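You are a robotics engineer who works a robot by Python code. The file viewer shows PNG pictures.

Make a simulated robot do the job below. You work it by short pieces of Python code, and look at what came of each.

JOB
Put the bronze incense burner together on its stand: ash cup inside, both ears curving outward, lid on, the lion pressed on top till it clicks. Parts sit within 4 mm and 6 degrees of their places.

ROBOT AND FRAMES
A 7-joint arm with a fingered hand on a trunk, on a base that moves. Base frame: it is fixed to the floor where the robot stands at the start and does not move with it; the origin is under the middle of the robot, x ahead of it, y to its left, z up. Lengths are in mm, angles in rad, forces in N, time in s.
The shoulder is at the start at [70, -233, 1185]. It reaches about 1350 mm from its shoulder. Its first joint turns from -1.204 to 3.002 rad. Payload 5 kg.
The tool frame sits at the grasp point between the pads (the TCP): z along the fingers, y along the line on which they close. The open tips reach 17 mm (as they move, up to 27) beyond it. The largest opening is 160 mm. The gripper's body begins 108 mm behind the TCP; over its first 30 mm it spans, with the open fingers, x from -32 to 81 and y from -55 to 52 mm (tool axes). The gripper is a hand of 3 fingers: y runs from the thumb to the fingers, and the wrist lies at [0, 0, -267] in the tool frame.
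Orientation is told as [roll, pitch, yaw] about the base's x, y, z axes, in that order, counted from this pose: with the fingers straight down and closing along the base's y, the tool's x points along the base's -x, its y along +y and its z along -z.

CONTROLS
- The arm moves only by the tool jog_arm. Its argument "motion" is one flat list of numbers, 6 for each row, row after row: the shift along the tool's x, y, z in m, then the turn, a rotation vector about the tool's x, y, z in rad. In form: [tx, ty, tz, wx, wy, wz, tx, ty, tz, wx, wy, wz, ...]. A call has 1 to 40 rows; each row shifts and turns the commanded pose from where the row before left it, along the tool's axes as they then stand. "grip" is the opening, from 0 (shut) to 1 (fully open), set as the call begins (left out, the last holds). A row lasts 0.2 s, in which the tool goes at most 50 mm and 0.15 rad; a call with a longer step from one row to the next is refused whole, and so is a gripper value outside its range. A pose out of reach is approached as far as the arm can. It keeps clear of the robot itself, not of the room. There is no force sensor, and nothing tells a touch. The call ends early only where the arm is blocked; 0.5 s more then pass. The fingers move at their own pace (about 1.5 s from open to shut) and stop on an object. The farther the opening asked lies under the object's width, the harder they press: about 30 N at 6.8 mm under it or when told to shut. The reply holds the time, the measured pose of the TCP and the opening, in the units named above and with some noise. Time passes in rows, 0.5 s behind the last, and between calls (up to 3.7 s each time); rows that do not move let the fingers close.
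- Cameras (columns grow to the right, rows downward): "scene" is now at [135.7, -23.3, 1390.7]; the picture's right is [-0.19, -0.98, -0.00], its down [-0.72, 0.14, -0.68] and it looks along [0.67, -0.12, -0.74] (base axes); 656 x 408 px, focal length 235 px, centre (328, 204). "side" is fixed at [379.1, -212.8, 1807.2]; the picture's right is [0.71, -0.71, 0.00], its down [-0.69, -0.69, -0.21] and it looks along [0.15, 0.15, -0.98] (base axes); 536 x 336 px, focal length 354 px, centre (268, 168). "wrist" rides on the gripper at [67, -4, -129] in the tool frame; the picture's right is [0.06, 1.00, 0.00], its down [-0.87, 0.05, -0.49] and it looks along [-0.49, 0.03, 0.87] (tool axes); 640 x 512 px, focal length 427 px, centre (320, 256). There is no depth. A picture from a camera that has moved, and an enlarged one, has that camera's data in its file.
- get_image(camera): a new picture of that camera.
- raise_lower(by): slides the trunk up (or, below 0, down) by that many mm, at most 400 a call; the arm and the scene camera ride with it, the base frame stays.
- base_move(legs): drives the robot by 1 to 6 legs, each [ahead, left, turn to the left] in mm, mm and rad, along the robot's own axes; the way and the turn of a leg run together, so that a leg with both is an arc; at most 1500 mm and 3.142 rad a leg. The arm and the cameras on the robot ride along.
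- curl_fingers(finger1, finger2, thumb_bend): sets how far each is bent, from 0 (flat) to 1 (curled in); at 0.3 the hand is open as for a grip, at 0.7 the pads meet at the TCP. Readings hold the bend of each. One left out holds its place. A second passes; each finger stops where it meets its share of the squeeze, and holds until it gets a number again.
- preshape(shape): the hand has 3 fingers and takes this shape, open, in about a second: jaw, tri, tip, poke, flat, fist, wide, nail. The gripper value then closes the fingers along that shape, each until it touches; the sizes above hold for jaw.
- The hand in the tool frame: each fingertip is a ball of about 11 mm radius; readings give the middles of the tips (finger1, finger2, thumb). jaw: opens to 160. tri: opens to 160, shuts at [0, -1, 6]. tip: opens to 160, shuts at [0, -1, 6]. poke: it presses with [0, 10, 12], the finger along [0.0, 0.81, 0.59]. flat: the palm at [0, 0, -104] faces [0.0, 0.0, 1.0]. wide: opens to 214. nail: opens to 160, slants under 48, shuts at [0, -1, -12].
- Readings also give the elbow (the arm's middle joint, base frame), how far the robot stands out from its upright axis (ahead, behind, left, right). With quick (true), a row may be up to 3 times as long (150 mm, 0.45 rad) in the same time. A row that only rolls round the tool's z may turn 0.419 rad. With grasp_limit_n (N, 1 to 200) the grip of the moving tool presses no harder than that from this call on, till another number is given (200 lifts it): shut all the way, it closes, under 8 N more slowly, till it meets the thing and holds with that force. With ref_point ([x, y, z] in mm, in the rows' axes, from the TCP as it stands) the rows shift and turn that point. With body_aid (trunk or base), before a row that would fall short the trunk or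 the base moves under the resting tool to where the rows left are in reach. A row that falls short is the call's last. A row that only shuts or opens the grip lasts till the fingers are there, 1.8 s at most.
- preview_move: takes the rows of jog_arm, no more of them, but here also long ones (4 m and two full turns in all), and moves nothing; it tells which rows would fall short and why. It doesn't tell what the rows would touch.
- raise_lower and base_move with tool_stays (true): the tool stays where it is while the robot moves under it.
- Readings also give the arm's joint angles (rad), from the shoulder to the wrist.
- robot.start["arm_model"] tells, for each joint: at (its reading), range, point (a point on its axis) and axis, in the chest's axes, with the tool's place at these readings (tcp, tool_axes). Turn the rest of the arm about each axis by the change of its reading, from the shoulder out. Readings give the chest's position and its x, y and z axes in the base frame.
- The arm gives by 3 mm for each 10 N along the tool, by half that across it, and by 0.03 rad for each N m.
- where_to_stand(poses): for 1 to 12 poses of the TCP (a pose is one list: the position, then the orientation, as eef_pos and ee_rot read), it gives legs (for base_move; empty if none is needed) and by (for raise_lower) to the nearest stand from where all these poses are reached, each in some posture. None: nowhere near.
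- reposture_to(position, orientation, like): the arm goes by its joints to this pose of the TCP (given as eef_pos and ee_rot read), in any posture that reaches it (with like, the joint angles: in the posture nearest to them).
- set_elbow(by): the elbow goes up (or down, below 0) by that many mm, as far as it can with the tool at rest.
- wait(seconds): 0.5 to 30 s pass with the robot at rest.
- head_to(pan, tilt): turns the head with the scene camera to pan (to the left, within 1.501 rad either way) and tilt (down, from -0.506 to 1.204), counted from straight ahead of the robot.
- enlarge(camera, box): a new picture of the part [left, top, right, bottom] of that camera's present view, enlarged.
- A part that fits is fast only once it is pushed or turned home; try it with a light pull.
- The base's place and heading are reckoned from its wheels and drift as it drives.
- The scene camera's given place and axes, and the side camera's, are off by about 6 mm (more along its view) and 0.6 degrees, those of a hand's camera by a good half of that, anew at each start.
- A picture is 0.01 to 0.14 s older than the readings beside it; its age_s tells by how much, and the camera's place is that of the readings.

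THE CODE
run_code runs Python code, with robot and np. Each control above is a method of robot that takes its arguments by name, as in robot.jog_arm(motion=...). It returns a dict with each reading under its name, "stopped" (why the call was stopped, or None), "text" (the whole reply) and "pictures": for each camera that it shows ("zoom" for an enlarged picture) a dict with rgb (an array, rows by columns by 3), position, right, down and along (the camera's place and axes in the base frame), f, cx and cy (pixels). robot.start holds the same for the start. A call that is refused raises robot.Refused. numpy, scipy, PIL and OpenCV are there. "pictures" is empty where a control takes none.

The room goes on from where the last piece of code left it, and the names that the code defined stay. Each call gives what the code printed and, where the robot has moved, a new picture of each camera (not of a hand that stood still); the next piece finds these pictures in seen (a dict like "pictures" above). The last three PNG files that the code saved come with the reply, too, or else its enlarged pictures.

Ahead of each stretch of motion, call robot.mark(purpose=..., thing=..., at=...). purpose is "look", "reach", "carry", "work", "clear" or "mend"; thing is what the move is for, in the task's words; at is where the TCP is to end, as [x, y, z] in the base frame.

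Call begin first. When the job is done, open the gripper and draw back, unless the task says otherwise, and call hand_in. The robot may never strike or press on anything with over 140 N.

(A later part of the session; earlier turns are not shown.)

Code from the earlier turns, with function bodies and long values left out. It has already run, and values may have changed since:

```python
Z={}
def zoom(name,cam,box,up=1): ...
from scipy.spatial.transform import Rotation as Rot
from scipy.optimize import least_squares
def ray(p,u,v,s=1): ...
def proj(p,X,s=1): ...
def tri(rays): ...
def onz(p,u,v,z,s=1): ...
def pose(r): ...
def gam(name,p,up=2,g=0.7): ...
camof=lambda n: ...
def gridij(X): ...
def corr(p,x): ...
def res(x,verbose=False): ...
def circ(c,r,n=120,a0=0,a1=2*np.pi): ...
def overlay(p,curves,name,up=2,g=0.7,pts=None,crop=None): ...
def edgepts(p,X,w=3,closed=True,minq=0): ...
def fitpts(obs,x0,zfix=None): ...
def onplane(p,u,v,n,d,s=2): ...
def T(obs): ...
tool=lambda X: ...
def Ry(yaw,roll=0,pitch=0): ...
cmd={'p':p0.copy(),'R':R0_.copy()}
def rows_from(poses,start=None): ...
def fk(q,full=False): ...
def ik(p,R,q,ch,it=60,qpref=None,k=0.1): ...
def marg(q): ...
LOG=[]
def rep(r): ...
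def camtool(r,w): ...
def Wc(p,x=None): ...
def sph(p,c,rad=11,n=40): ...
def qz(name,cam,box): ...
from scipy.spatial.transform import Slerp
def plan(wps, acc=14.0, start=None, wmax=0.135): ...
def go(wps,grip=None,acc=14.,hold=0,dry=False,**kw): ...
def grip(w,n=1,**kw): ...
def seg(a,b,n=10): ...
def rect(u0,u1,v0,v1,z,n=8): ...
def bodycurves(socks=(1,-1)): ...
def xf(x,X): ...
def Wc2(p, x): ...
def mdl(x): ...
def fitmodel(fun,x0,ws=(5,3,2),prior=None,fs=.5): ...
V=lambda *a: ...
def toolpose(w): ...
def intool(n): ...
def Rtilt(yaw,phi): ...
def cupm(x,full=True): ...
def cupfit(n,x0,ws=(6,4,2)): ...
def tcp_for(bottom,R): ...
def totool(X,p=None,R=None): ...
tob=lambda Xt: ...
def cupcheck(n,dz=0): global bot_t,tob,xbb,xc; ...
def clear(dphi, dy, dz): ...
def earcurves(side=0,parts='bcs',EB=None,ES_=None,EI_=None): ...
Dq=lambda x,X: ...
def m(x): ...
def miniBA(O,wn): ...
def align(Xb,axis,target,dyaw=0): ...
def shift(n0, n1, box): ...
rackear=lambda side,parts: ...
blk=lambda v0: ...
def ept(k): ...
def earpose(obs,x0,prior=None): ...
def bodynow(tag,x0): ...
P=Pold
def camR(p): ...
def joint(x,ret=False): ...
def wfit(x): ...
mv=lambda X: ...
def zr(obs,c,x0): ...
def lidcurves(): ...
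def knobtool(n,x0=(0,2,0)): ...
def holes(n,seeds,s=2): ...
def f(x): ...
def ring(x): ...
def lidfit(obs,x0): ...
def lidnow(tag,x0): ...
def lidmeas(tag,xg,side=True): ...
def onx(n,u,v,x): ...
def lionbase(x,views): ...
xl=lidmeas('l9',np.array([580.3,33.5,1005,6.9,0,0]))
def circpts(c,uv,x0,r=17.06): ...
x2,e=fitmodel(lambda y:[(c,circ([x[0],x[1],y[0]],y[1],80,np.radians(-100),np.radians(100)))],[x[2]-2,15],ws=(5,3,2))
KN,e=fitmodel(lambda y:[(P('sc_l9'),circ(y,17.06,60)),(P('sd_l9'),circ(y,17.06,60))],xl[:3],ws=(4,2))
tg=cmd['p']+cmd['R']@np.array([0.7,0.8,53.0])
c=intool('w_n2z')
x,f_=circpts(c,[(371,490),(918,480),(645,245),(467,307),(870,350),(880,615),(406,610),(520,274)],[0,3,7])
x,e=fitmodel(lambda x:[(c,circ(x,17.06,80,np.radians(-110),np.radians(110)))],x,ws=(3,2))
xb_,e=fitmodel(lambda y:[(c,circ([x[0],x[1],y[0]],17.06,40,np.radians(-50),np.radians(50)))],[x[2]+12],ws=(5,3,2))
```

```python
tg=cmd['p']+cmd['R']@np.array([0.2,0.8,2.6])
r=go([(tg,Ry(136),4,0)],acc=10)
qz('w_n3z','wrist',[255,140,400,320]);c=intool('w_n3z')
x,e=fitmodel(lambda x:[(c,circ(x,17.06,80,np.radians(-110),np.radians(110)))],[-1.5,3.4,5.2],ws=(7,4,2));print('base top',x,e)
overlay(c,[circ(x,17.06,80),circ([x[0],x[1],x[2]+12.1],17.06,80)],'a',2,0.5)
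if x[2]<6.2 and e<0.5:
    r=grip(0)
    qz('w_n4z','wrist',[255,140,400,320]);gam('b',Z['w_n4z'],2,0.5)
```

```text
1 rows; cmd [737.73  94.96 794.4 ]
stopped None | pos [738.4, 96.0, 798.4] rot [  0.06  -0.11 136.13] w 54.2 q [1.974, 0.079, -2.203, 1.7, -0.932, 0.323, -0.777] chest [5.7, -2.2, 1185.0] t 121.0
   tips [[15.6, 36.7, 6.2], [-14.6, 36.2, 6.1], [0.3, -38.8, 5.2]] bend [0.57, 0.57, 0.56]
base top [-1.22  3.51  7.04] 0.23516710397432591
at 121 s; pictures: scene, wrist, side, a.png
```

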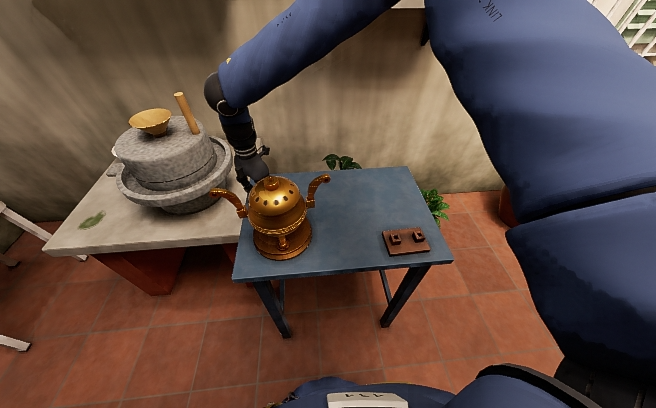

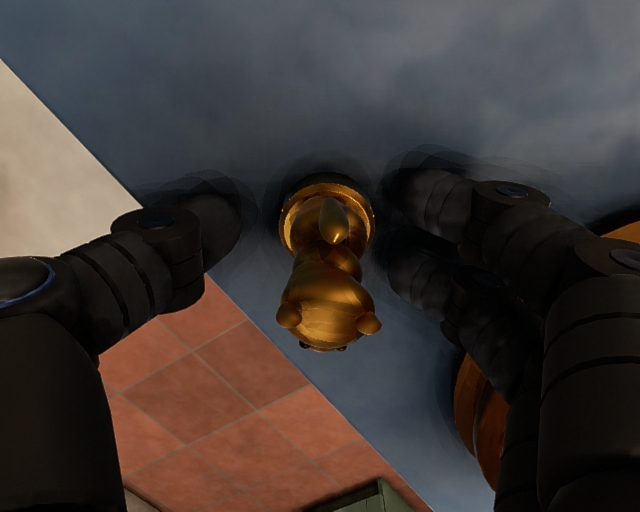

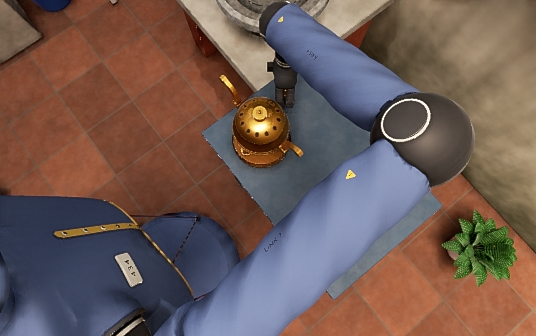

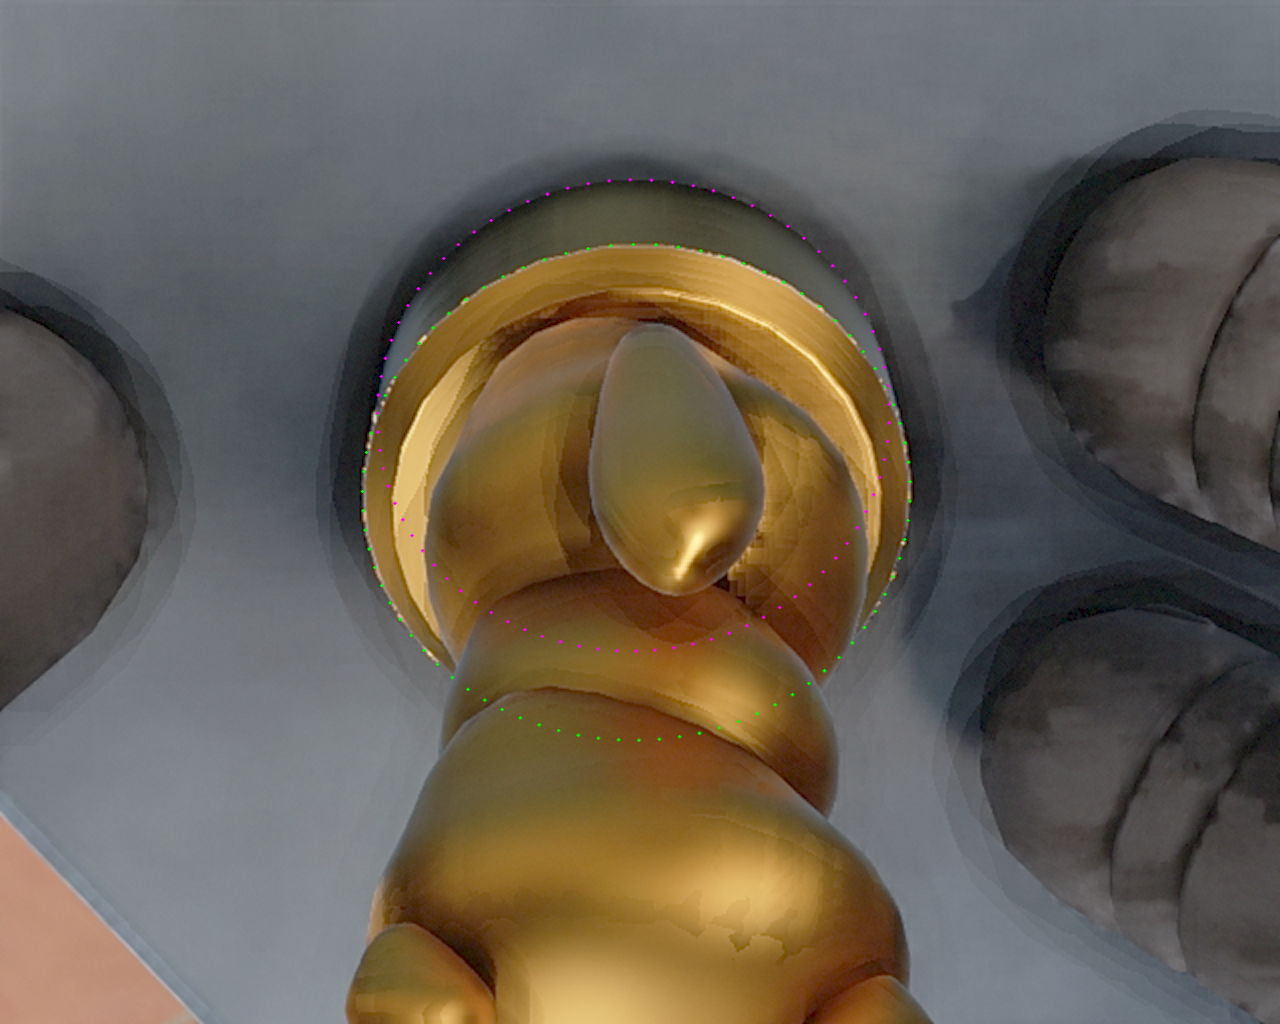

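```python
tg=cmd['p']+np.array([0,0,2.8])
r=go([(tg,Ry(136),4,0)],acc=10,grip=0,hold=3)
qz('w_n4z','wrist',[255,140,400,320]);c=intool('w_n4z')
x,e=fitmodel(lambda x:[(c,circ(x,17.06,80,np.radians(-110),np.radians(20)))],[-1.5,3.4,7],ws=(7,4,2));print('base top',x,e)
overlay(c,[circ(x,17.06,80),circ([x[0],x[1],x[2]+12.1],17.06,80)],'a',2,0.5)
```

```text
4 rows; cmd [737.73  94.96 797.2 ]
stopped None | pos [735.9, 96.0, 798.9] rot [ -0.29  -0.11 136.08] w 25.2 q [1.974, 0.082, -2.201, 1.705, -0.93, 0.319, -0.775] chest [6.1, -2.1, 1184.9] t 122.3
   tips [[14.8, 24.6, 7.2], [-15.7, 23.6, 6.6], [0.1, -25.4, 4.0]] bend [0.63, 0.64, 0.64]
base top [-1.3   2.85  8.37] 0.31684616900633056
at 122 s; pictures: scene, wrist, side, a.png
```

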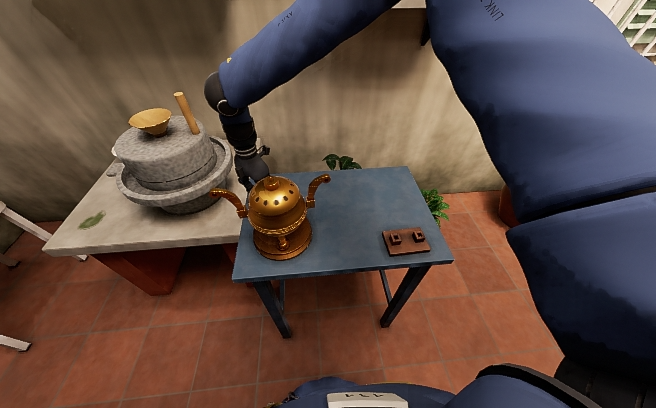

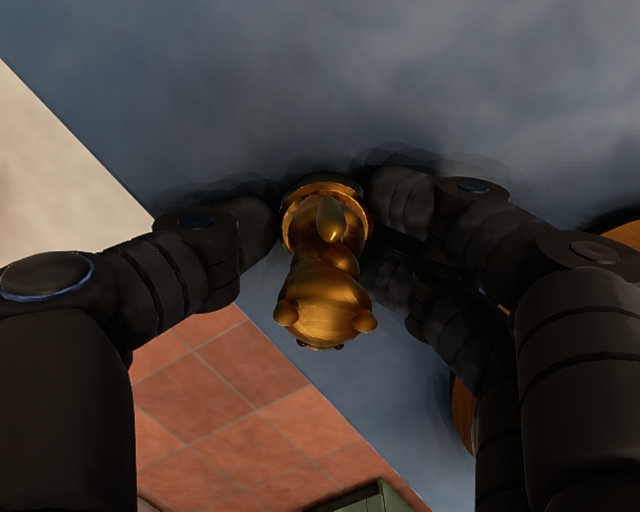

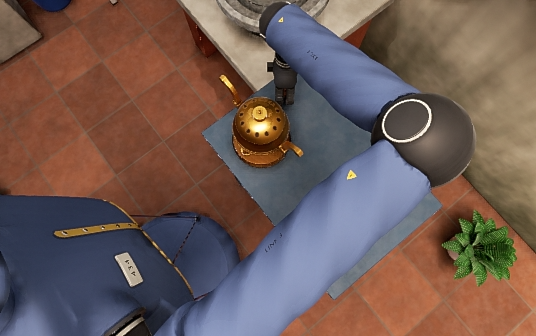

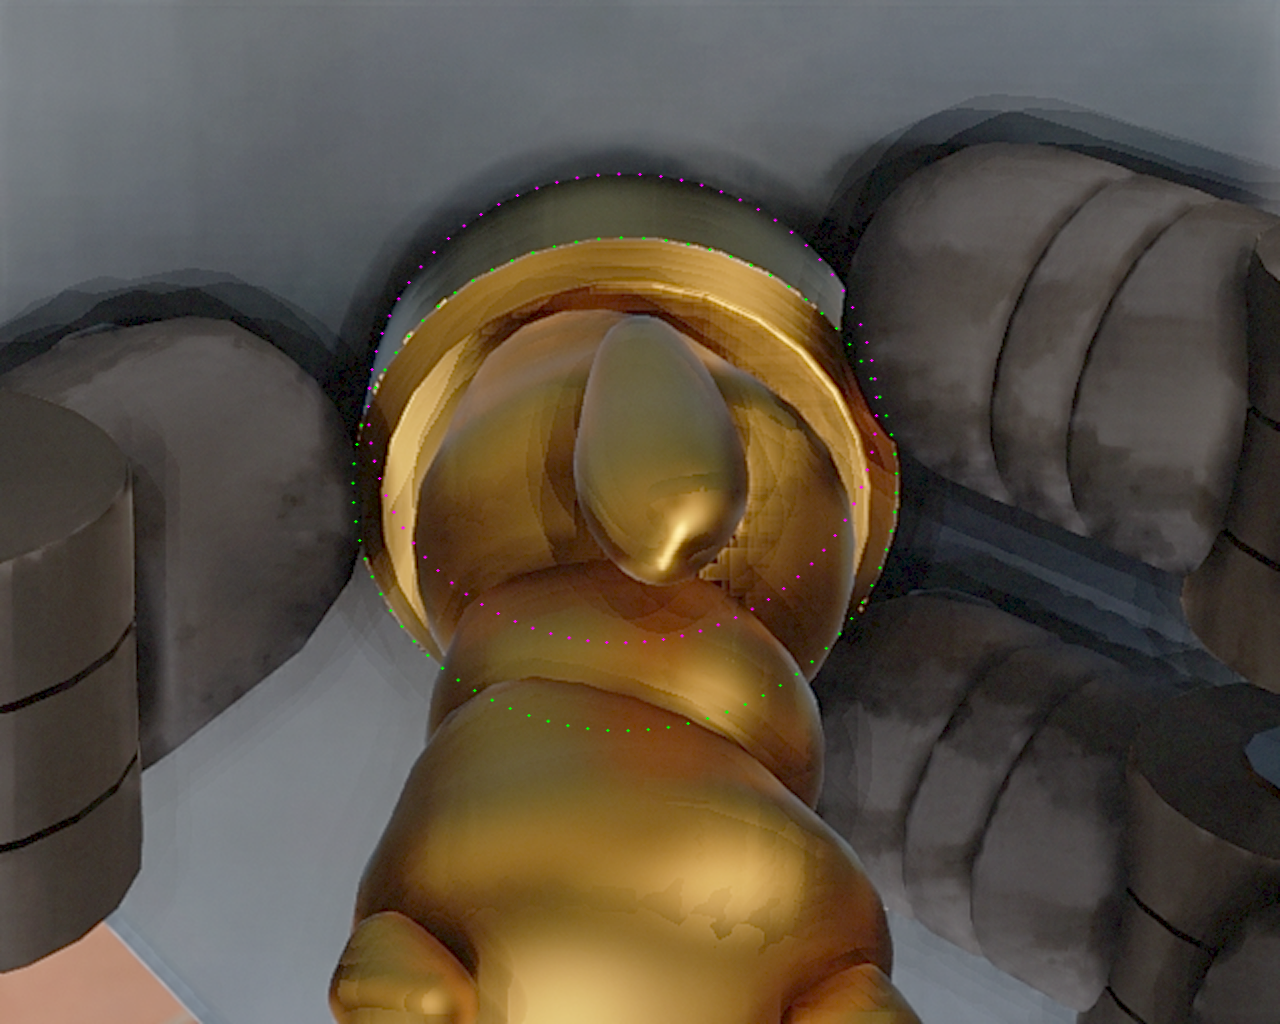

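```python
robot.mark(purpose='carry',thing='lion',at=[581,36,1024])
p0=cmd['p'].copy()
r=go([(p0+[0,0,10],Ry(136),5,0),(p0+[0,0,45],Ry(136),16,0)],acc=7)
qz('w_n5z','wrist',[255,140,400,320]);c=intool('w_n5z')
x,e=fitmodel(lambda x:[(c,circ(x,17.06,80,np.radians(-75),np.radians(35)))],[-1.3,2.9,8.4],ws=(7,4,2));print('base top',x,e)
overlay(c,[circ(x,17.06,80),circ([x[0],x[1],x[2]+12.1],17.06,80)],'a',2,0.5)
```

```text
6 rows; cmd [737.73  94.96 842.2 ]
stopped None | pos [737.3, 94.7, 842.1] rot [ -0.17  -0.23 136.08] w 22.5 q [2.03, 0.093, -2.18, 1.716, -0.953, 0.372, -0.775] chest [6.2, -1.8, 1185.2] t 123.8
   tips [[14.5, 21.8, 5.6], [-14.8, 18.0, 5.5], [0.5, -21.1, 3.1]] bend [0.65, 0.67, 0.65]
base top [1.06 2.84 1.38] 0.6573900504402614
at 124 s; pictures: scene, wrist, side, a.png
```

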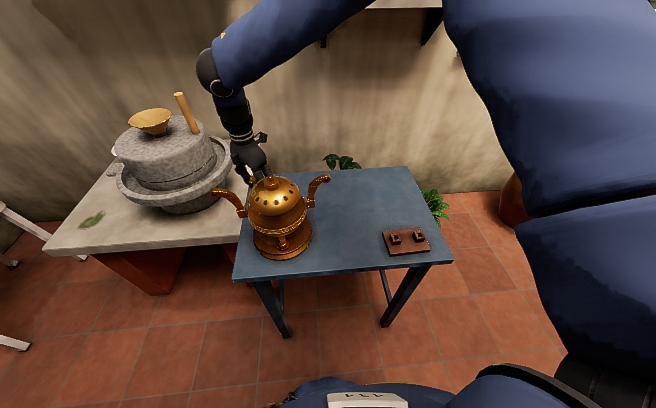

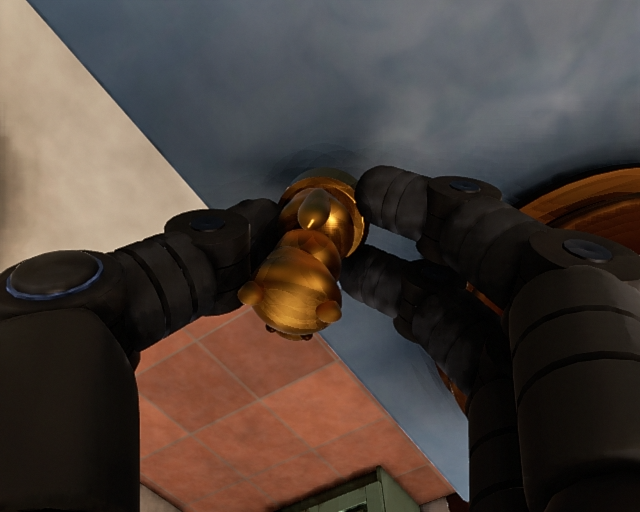

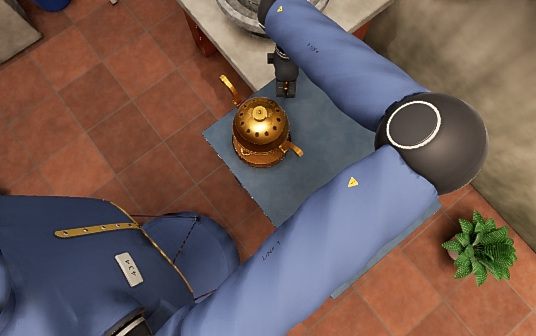

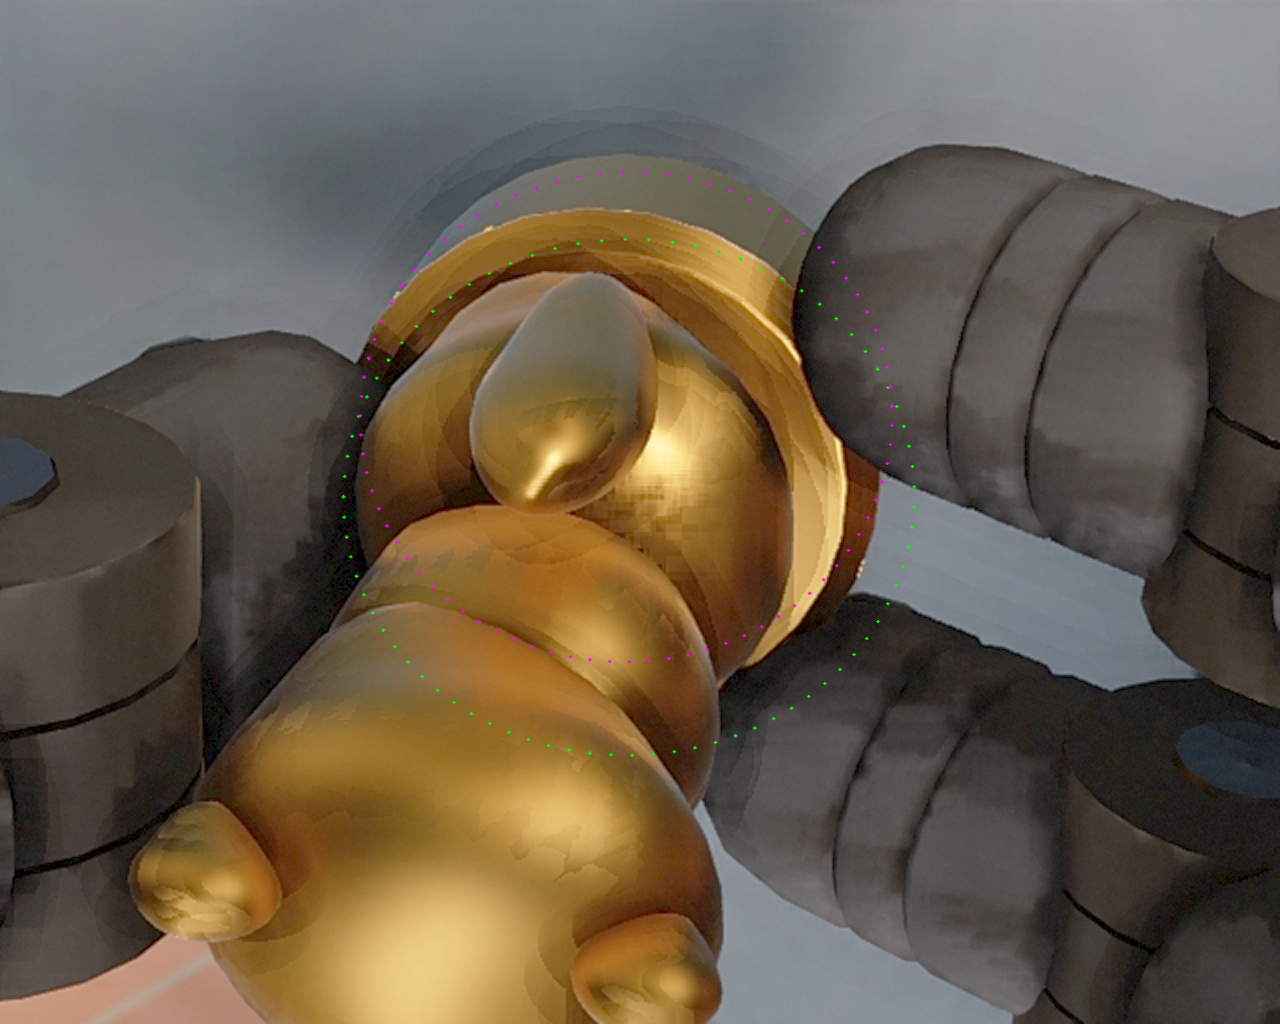

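```python
qz('w_n6z','wrist',[255,140,400,320])
qz('w_n6','wrist',[225,150,400,350]);gam('a',Z['w_n6'],2,0.5)
d=np.abs(Z['w_n6z']['rgb'].astype(float)-Z['w_n5z']['rgb'].astype(float));print(d.mean(),np.percentile(d,99.5))
qz('sc_n6','scene',[222,140,292,205]);gam('b',Z['sc_n6'],2,0.55)
qz('sd_n6','side',[255,55,320,115]);gam('c',Z['sd_n6'],2,0.6)
```

```text
1.935230509440104 7.0
at 124 s; pictures: a.png, b.png, c.png
```

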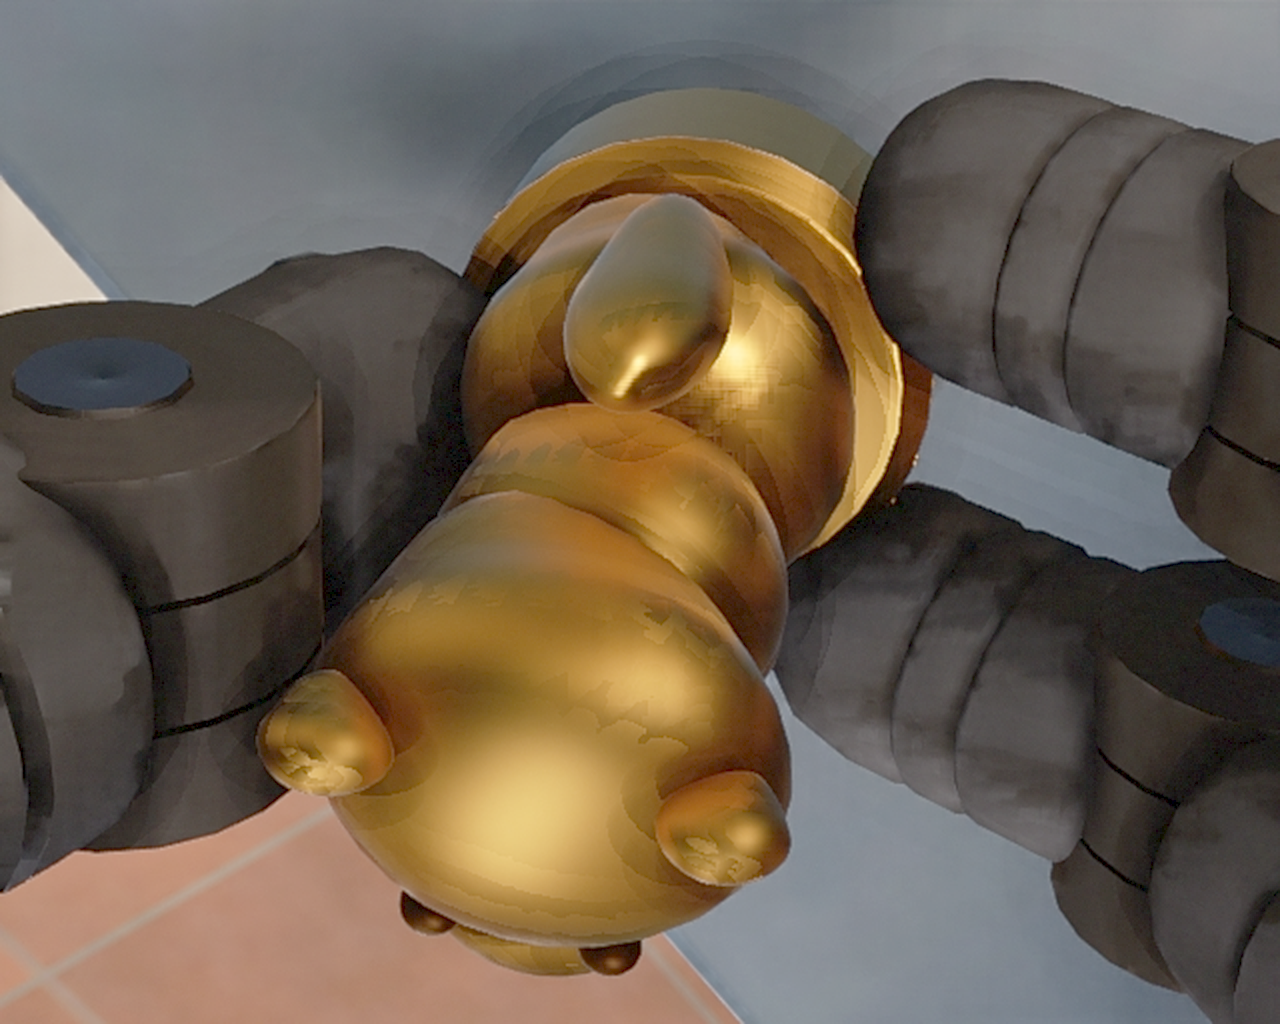

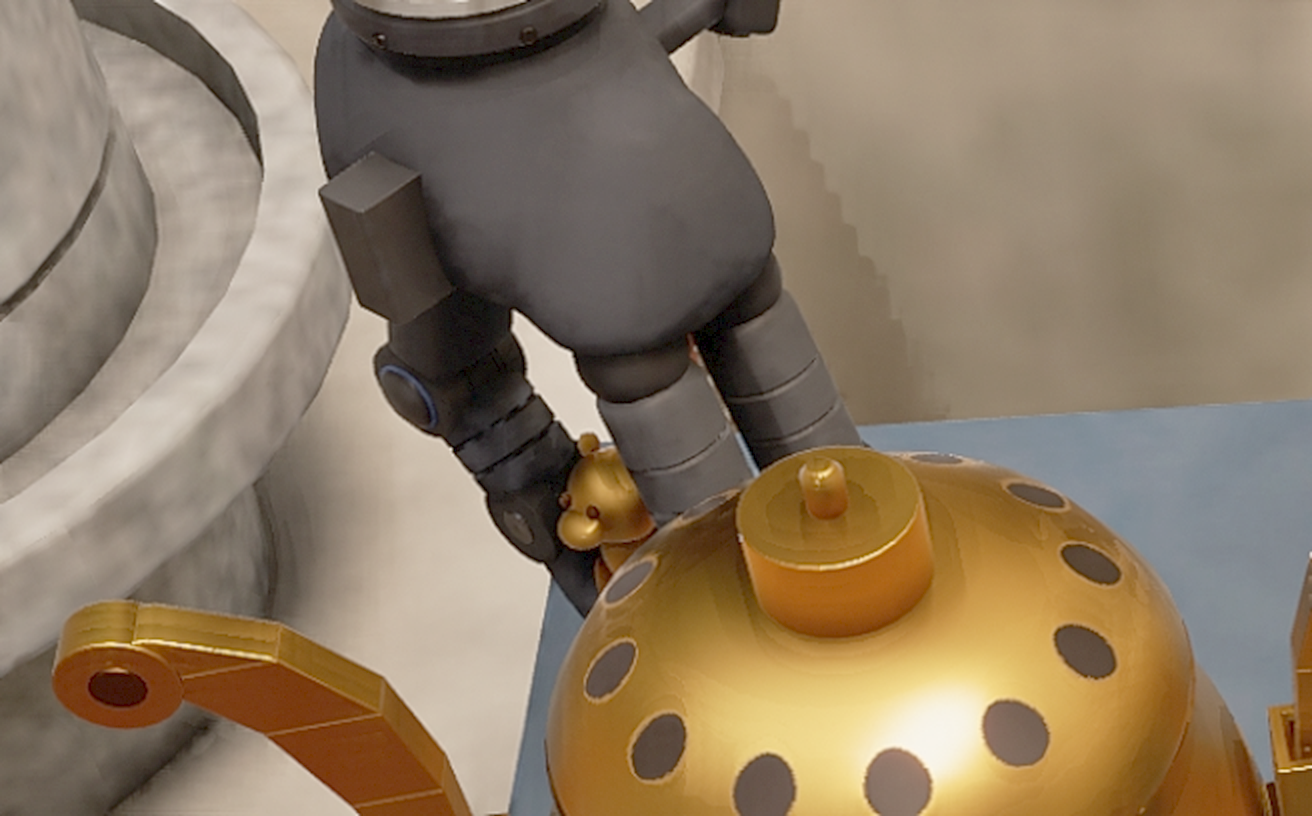

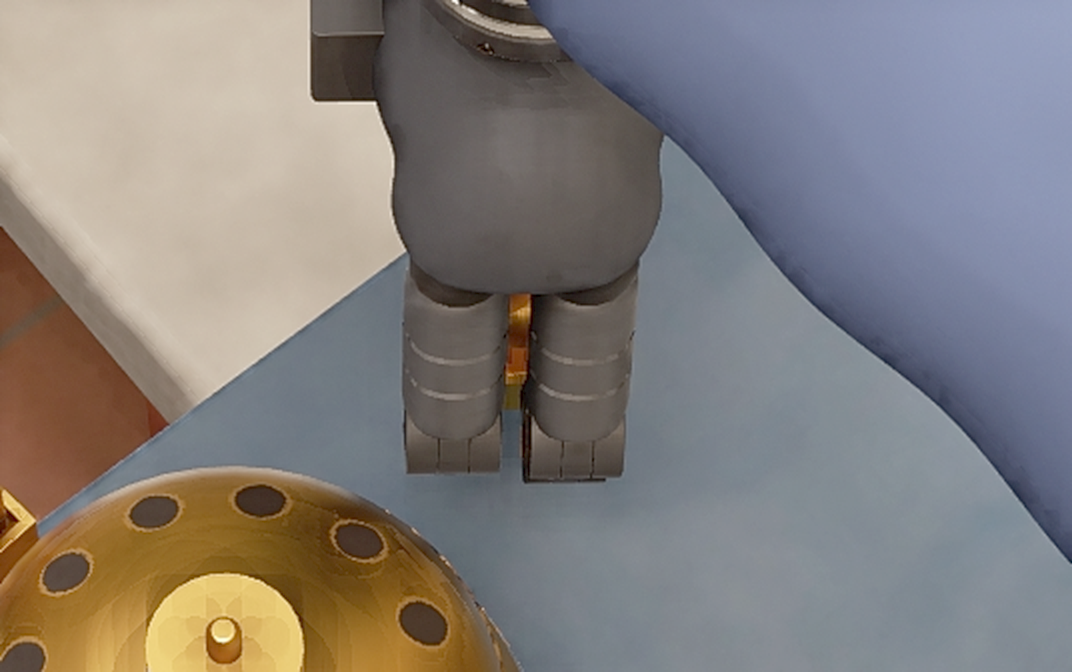

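```python
def recam(c,R,t):
    # camera expressed in a new frame: X_new = R X + t
    q=dict(c);q['position']=R@c['position']+t
    for k in('right','down','along'):q[k]=R@c[k]
    return q
R136=Ry(136)
cA=recam(intool('w_n1z'),R136,-R136@np.array([-0.87,3.91,70.1]))
cB=recam(P('w_n0'),np.eye(3),-np.array([735.03,93.93,780.]))
LM={}
for k,a,b in(('earT',(451,710),(291,804)),('earF',(822,749),(483,615)),('eyeT',(521,888),(555,866)),('eyeF',(696,905),(650,773))):
    res=tri([ray(cA,*a,2),ray(cB,*b,2)]);print(k,res);LM[k]=np.array(res[0] if isinstance(res,tuple) else res)[:3]
```

```text
earT (array([ 6.78,  7.75, 62.69]), [np.float64(0.019545676891866346), np.float64(0.01954567689187367)])
earF (array([-7.96, -6.09, 62.78]), [np.float64(0.14357214295144002), np.float64(0.14357214295144344)])
eyeT (array([-6.44, 14.37, 56.31]), [np.float64(0.1693537367975353), np.float64(0.16935373679752913)])
eyeF (array([-13.88,   7.24,  56.41]), [np.float64(0.250357890727398), np.float64(0.2503578907274286)])
at 124 s; pictures: none, as the robot has not moved
```

```python
LP=np.array([LM[k] for k in('earT','earF','eyeT','eyeF')])
# pose x in 'hand-upright' frame H = R136 @ tool (origin TCP)
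def lionfit(c,uv,top,bot,x0):
    rt=[ray(c,u,v,2) for u,v in top];rb=[ray(c,u,v,2) for u,v in bot]
    uv=np.array(uv,float);ok=~np.isnan(uv[:,0])
    def f(x):
        R=Rot.from_euler('zxy',x[3:],degrees=True).as_matrix();out=[]
        for rs,h in((rt,12.1),(rb,0.)):
            for o,d in rs:
                o2=R.T@(o-x[:3]);d2=R.T@d;X=o2+(h-o2[2])/d2[2]*d2;out.append(np.hypot(X[0],X[1])-17.06)
        sc=np.linalg.norm(x[:3]-c['position'])/c['f']/2
        return np.r_[out,((proj(c,xf(x,LP),2)-uv)[ok]*sc*.7).ravel()]
    s=least_squares(f,x0);return s.x,s.fun
def lioncur(x): return [xf(x,circ([0,0,12.1],17.06,80)),xf(x,circ([0,0,0],17.06,80)),xf(x,LP)]
cH=recam(intool('w_n6'),R136,np.zeros(3))
xh,f_=lionfit(cH,[(325,732),(723,828),(430,908),(610,952)],[(495,216),(580,154),(680,137),(770,153),(840,197),(932,390),(917,460),(468,268)],[(540,160),(620,106),(710,88),(790,105),(860,147)],[0,-3,-20,0,0,0])
print(xh,f_.round(2))
overlay(cH,lioncur(xh),'a',2,0.5)
Rh=Rot.from_euler('zxy',xh[3:],degrees=True).as_matrix()
ax_t=R136.T@Rh[:,2];b_t=R136.T@xh[:3];print('axis in tool',ax_t,np.degrees(np.arccos(-ax_t[2])),'base bottom in tool',b_t)
tips=np.array(LOG[-1]['fingertips'])
for t in tips:
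    q=Rh.T@(R136@t-xh[:3]);print('tip: radial',np.hypot(q[0],q[1]).round(1),'az',np.degrees(np.arctan2(q[1],q[0])).round(0),'height',q[2].round(1))
```

```text
[ -2.59  -2.4  -19.95  -3.28  -5.17   7.99] [ 0.1   0.11 -0.01  0.09 -0.15 -0.1  -0.08 -0.23 -0.05 -0.08  0.12  0.04 -0.02 -0.01  0.18  0.05 -0.01 -0.12 -0.1   0.02 -0.19]
axis in tool [ 0.04 -0.16 -0.99] 9.508765434037722 base bottom in tool [-0.19  3.52 19.95]
tip: radial 24.9 az -96.0 height 11.8
tip: radial 22.4 az -173.0 height 11.4
tip: radial 21.6 az 49.0 height 20.6
at 124 s; pictures: a.png
```

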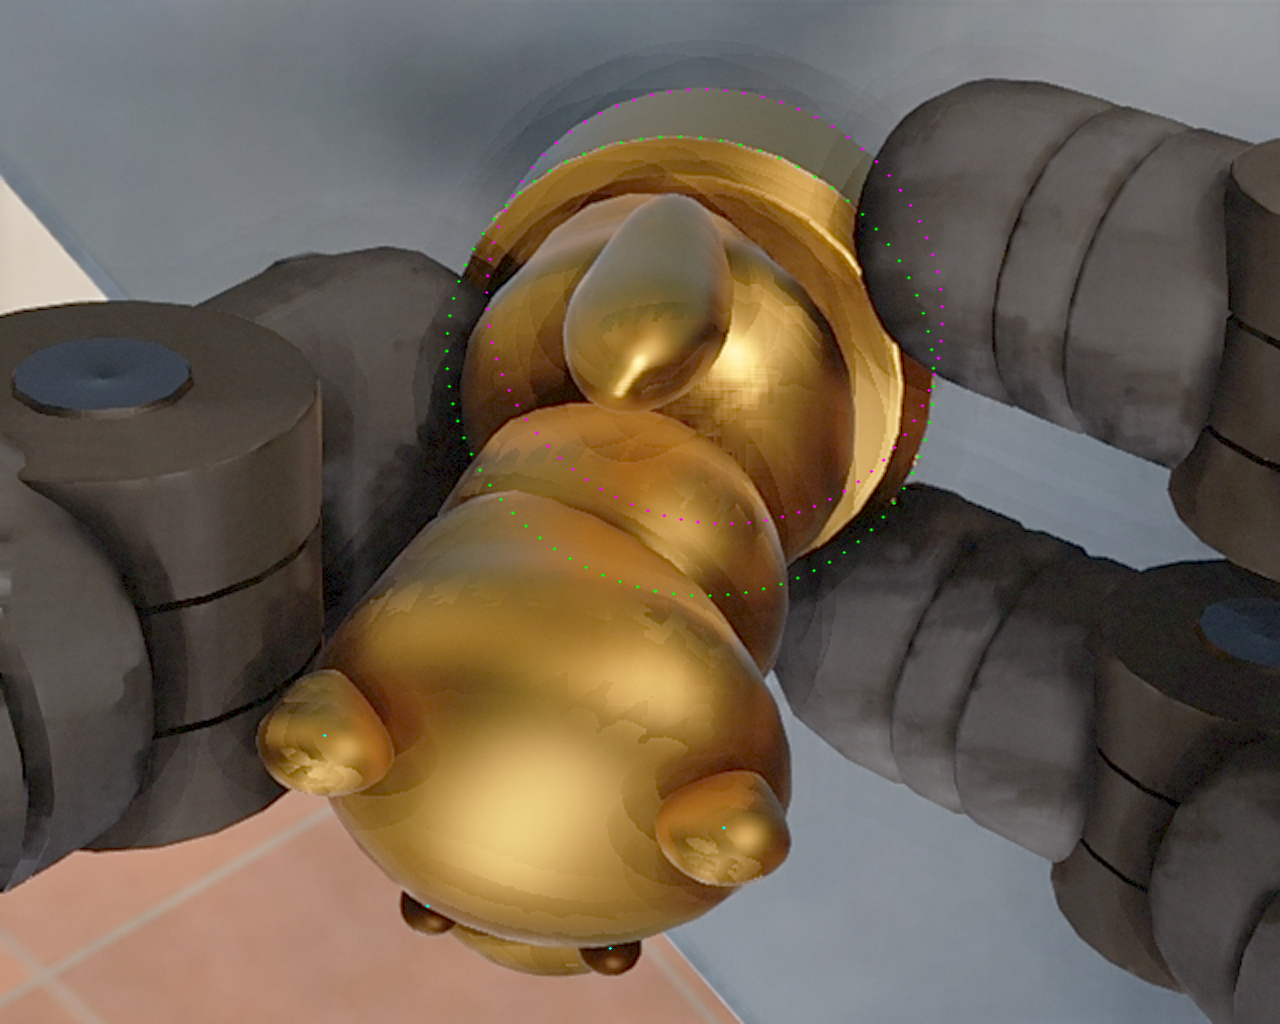

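```python
def handfor(xh,face=180.):
    Rh=Rot.from_euler('zxy',xh[3:],degrees=True).as_matrix()
    Rtl=R136.T@Rh;b_t=R136.T@xh[:3]
    Rl=Rot.from_euler('z',face-133.2,degrees=True).as_matrix()
    Rhand=Rl@Rtl.T
    return Rhand,Rhand@b_t
RL,off=handfor(xh)
hov=KN+[0,0,17.]-off;print(hov,off,Rot.from_matrix(RL@np.diag([-1.,1,-1])).as_euler('xyz',degrees=True))
Rmid=Slerp([0,1],Rot.from_matrix([R136,RL]))([0.45]).as_matrix()[0]
wps=[((737,95,1058),Rmid,36,75),(hov+[12,5,15],RL,34,14),(hov,RL,12,0)]
ps=plan(wps,9.)
for p,R in ps:
    b=p+R@b_t;k=p+R@np.array([-28,70,-58.]);print(p.round(0),'base r,z',int(np.hypot(b[0]-581,b[1]-33.3)),int(b[2]),'knuckle',int(np.hypot(k[0]-581,k[1]-33.3)),int(k[2]))
print(robot.preview_move(motion=rows_from(ps))['text'])
```

```text
[ 580.41   33.51 1041.91] [  0.58  -0.21 -20.25] [  -9.27    2.12 -174.45]
[738.  95. 848.] base r,z 165 827 knuckle 93 905
[738.  95. 861.] base r,z 165 841 knuckle 93 918
[738.  95. 882.] base r,z 165 862 knuckle 93 939
[737.  95. 912.] base r,z 165 891 knuckle 93 968
[737.  95. 946.] base r,z 165 925 knuckle 95 1001
[737.  95. 979.] base r,z 165 959 knuckle 96 1034
[ 734.   94. 1013.] base r,z 162 992 knuckle 95 1066
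[ 719.   88. 1039.] base r,z 147 1019 knuckle 86 1091
[ 699.   80. 1052.] base r,z 126 1032 knuckle 73 1103
[ 675.   71. 1057.] base r,z 100 1037 knuckle 61 1106
[ 647.   60. 1057.] base r,z 71 1037 knuckle 56 1105
[ 622.   50. 1057.] base r,z 44 1036 knuckle 61 1103
[ 604.   43. 1057.] base r,z 24 1036 knuckle 70 1102
[ 591.   38. 1053.] base r,z 11 1032 knuckle 76 1098
[ 584.   35. 1046.] base r,z 3 1025 knuckle 81 1090
[ 580.   34. 1042.] base r,z 0 1021 knuckle 83 1086
every row is in reach
fingertips at the last pose, as now bent (base frame): [[597.0, 14.0, 1033.0], [567.0, 15.0, 1034.0], [578.0, 55.0, 1042.0]]
at 124 s; pictures: scene, wrist, side
```

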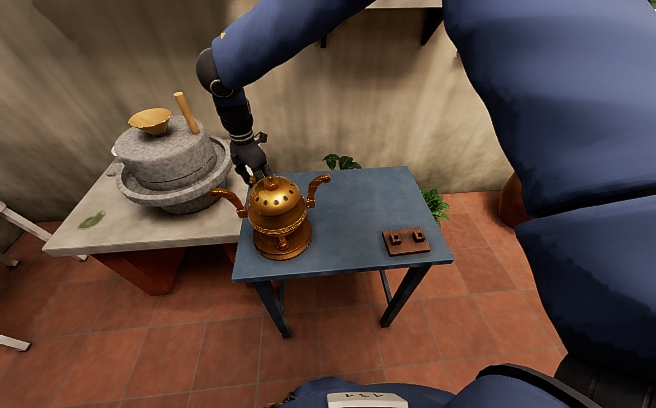

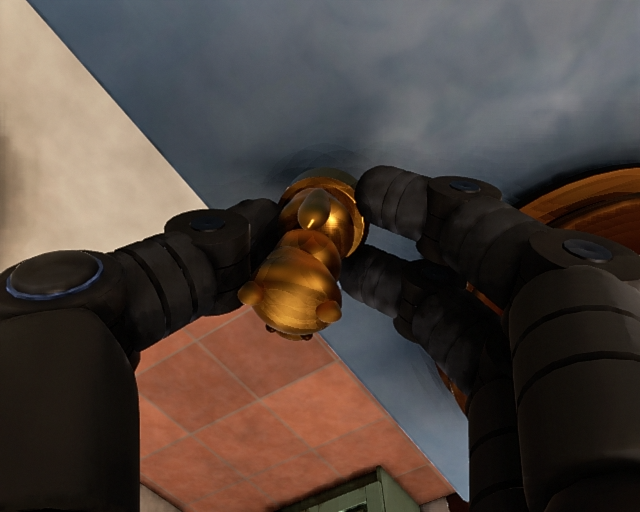

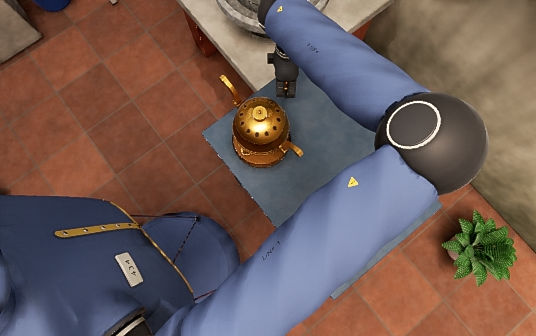

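```python
r=go(wps,acc=9.)
qz('w_n7','wrist',[225,150,400,350])
qz('sc_n7','scene',[247,155,293,192])
qz('sd_n7','side',[235,88,285,128])
cH=recam(intool('w_n7'),R136,np.zeros(3));overlay(cH,lioncur(xh),'a',2,0.6)
xw_=np.r_[cmd['p']+off,180-133.2,0,0]
overlay(P('sc_n7'),lioncur(xw_)+[circ(KN,17.06,60)],'b',2,0.6)
overlay(P('sd_n7'),lioncur(xw_)+[circ(KN,17.06,60)],'c',2,0.6)
```

```text
16 rows; cmd [ 580.41   33.51 1041.91]
stopped None | pos [580.1, 32.7, 1043.8] rot [  -9.63    2.01 -174.52] w 22.5 q [2.391, 0.389, -2.068, 2.176, -0.836, 0.476, -1.403] chest [4.8, -3.5, 1185.0] t 127.3
   tips [[14.5, 21.8, 5.6], [-14.8, 18.0, 5.5], [0.5, -21.1, 3.1]] bend [0.65, 0.66, 0.65]
at 127 s; pictures: scene, wrist, side, a.png, b.png, c.png
```

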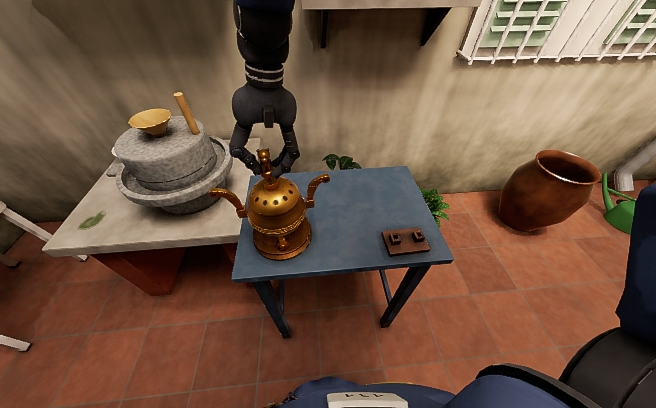

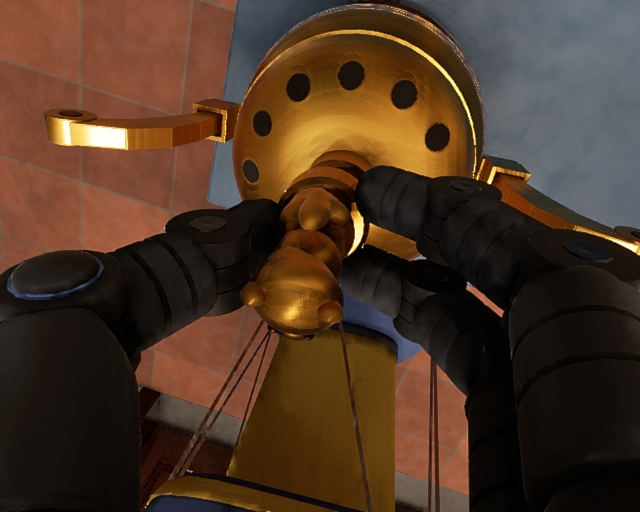

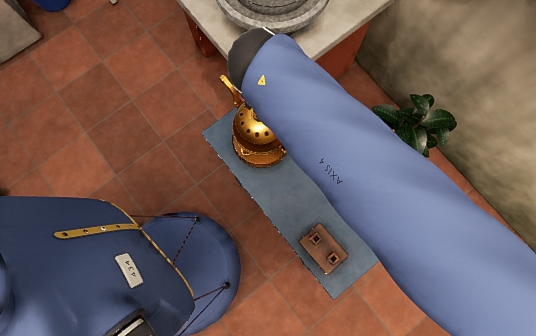

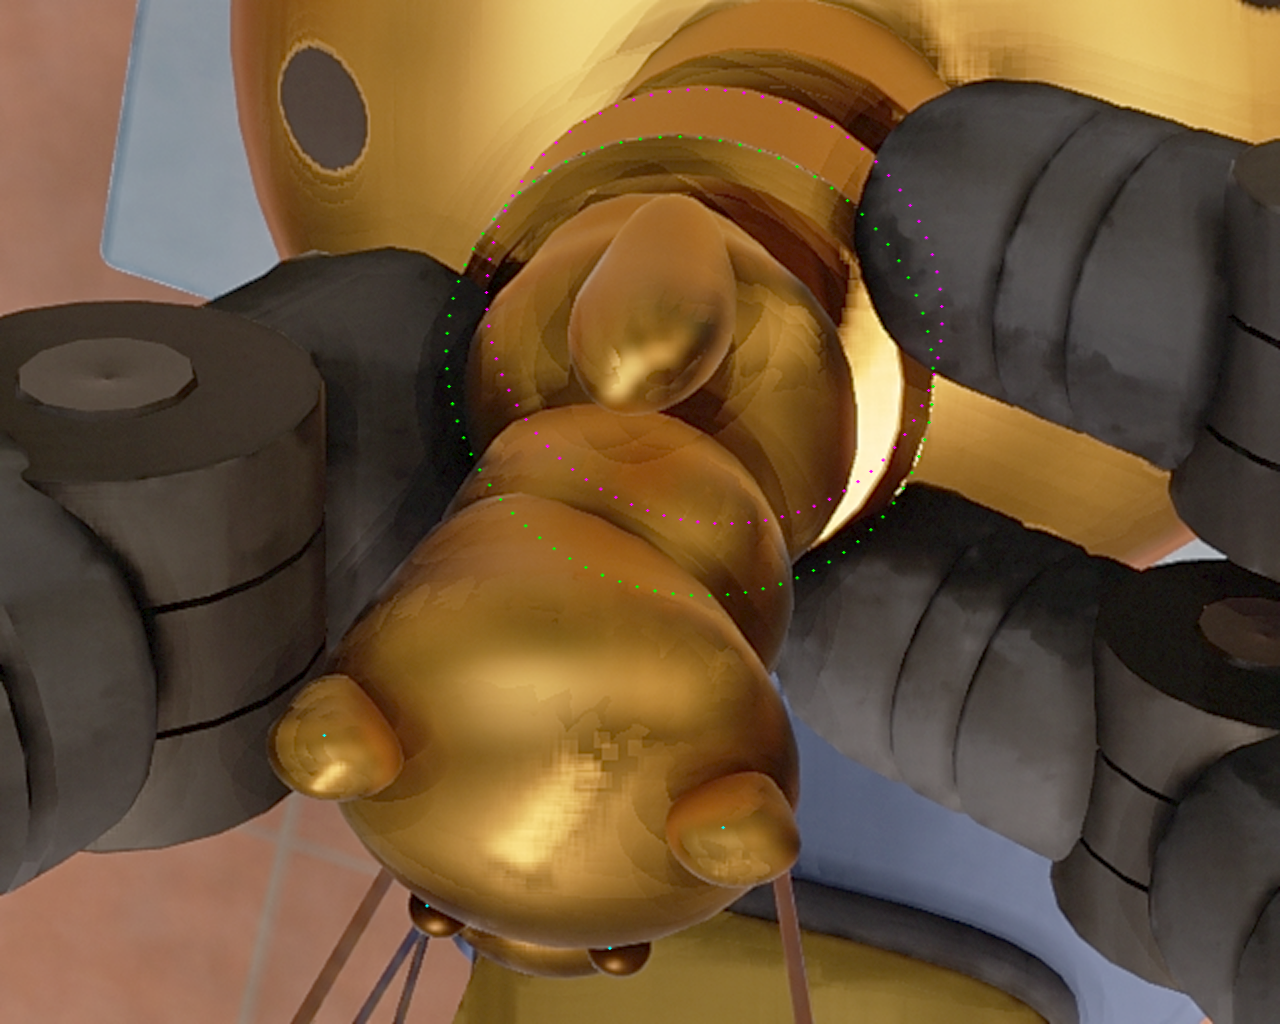

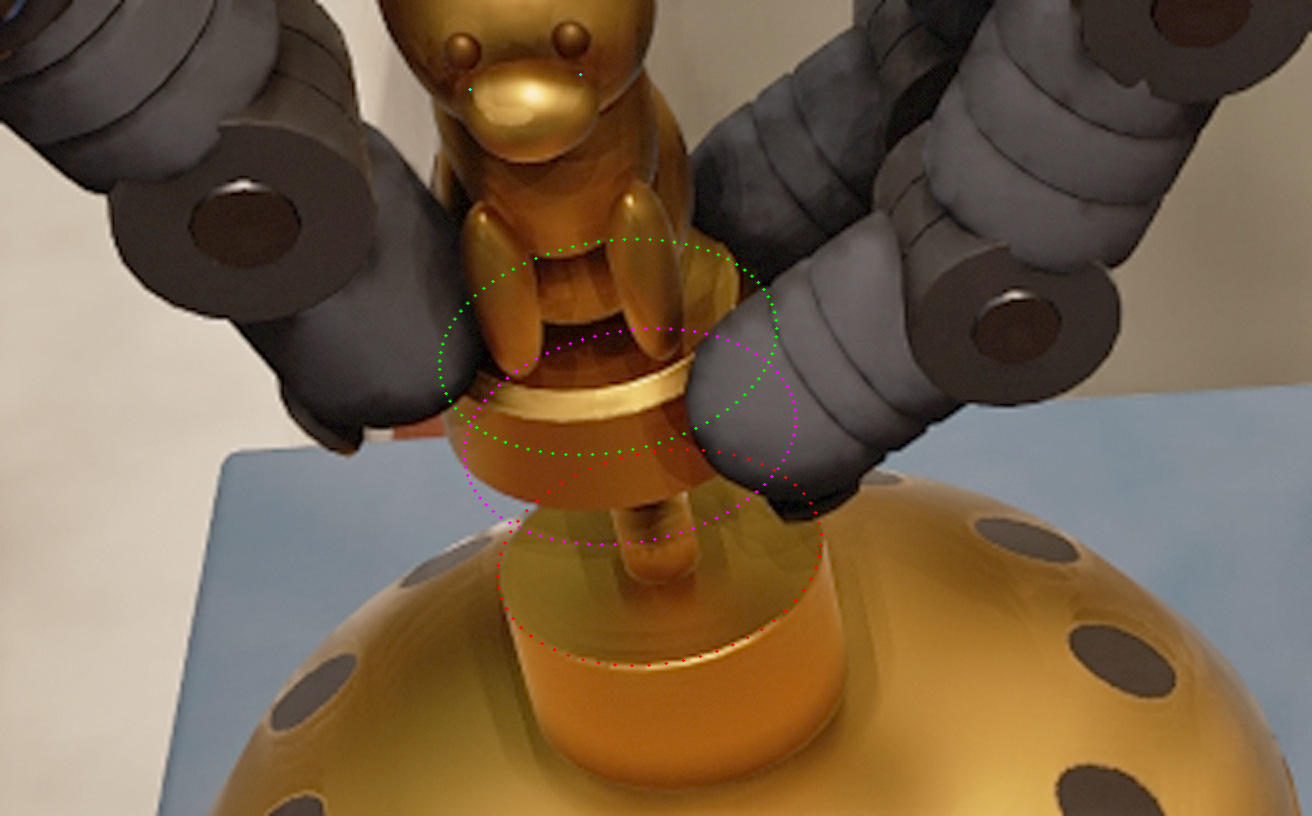

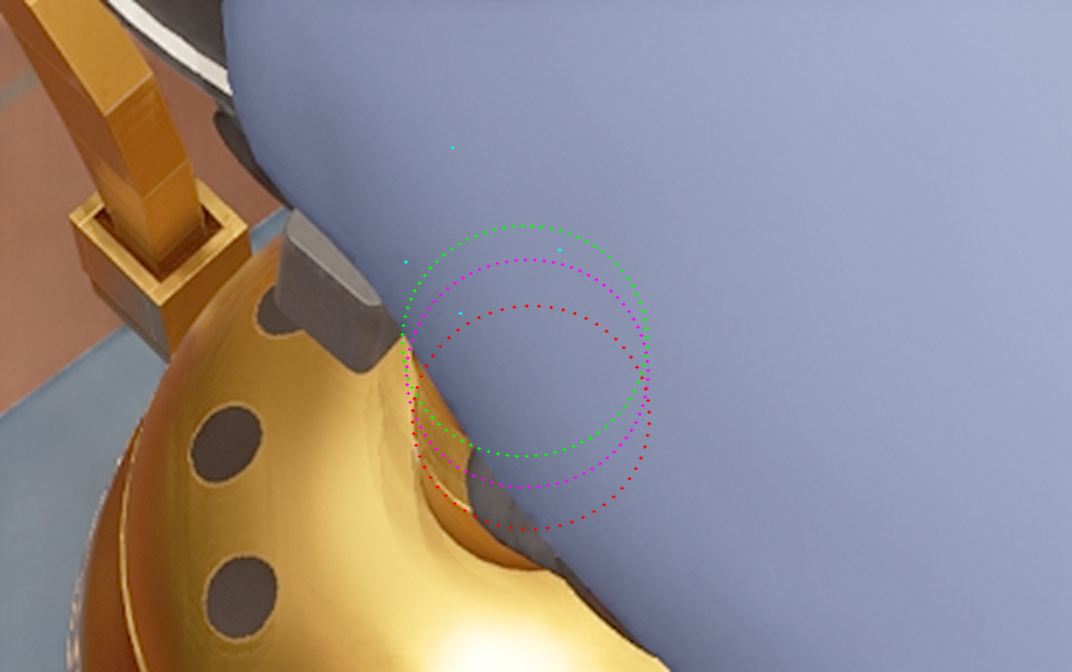

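```python
qz('w_n7f','wrist',[205,40,475,256]);qz('sc_n7f','scene',[235,140,305,200])
gam('a',Z['w_n7f'],2,0.6);gam('b',Z['sc_n7f'],2,0.55)
```

```text
at 127 s; pictures: a.png, b.png
```

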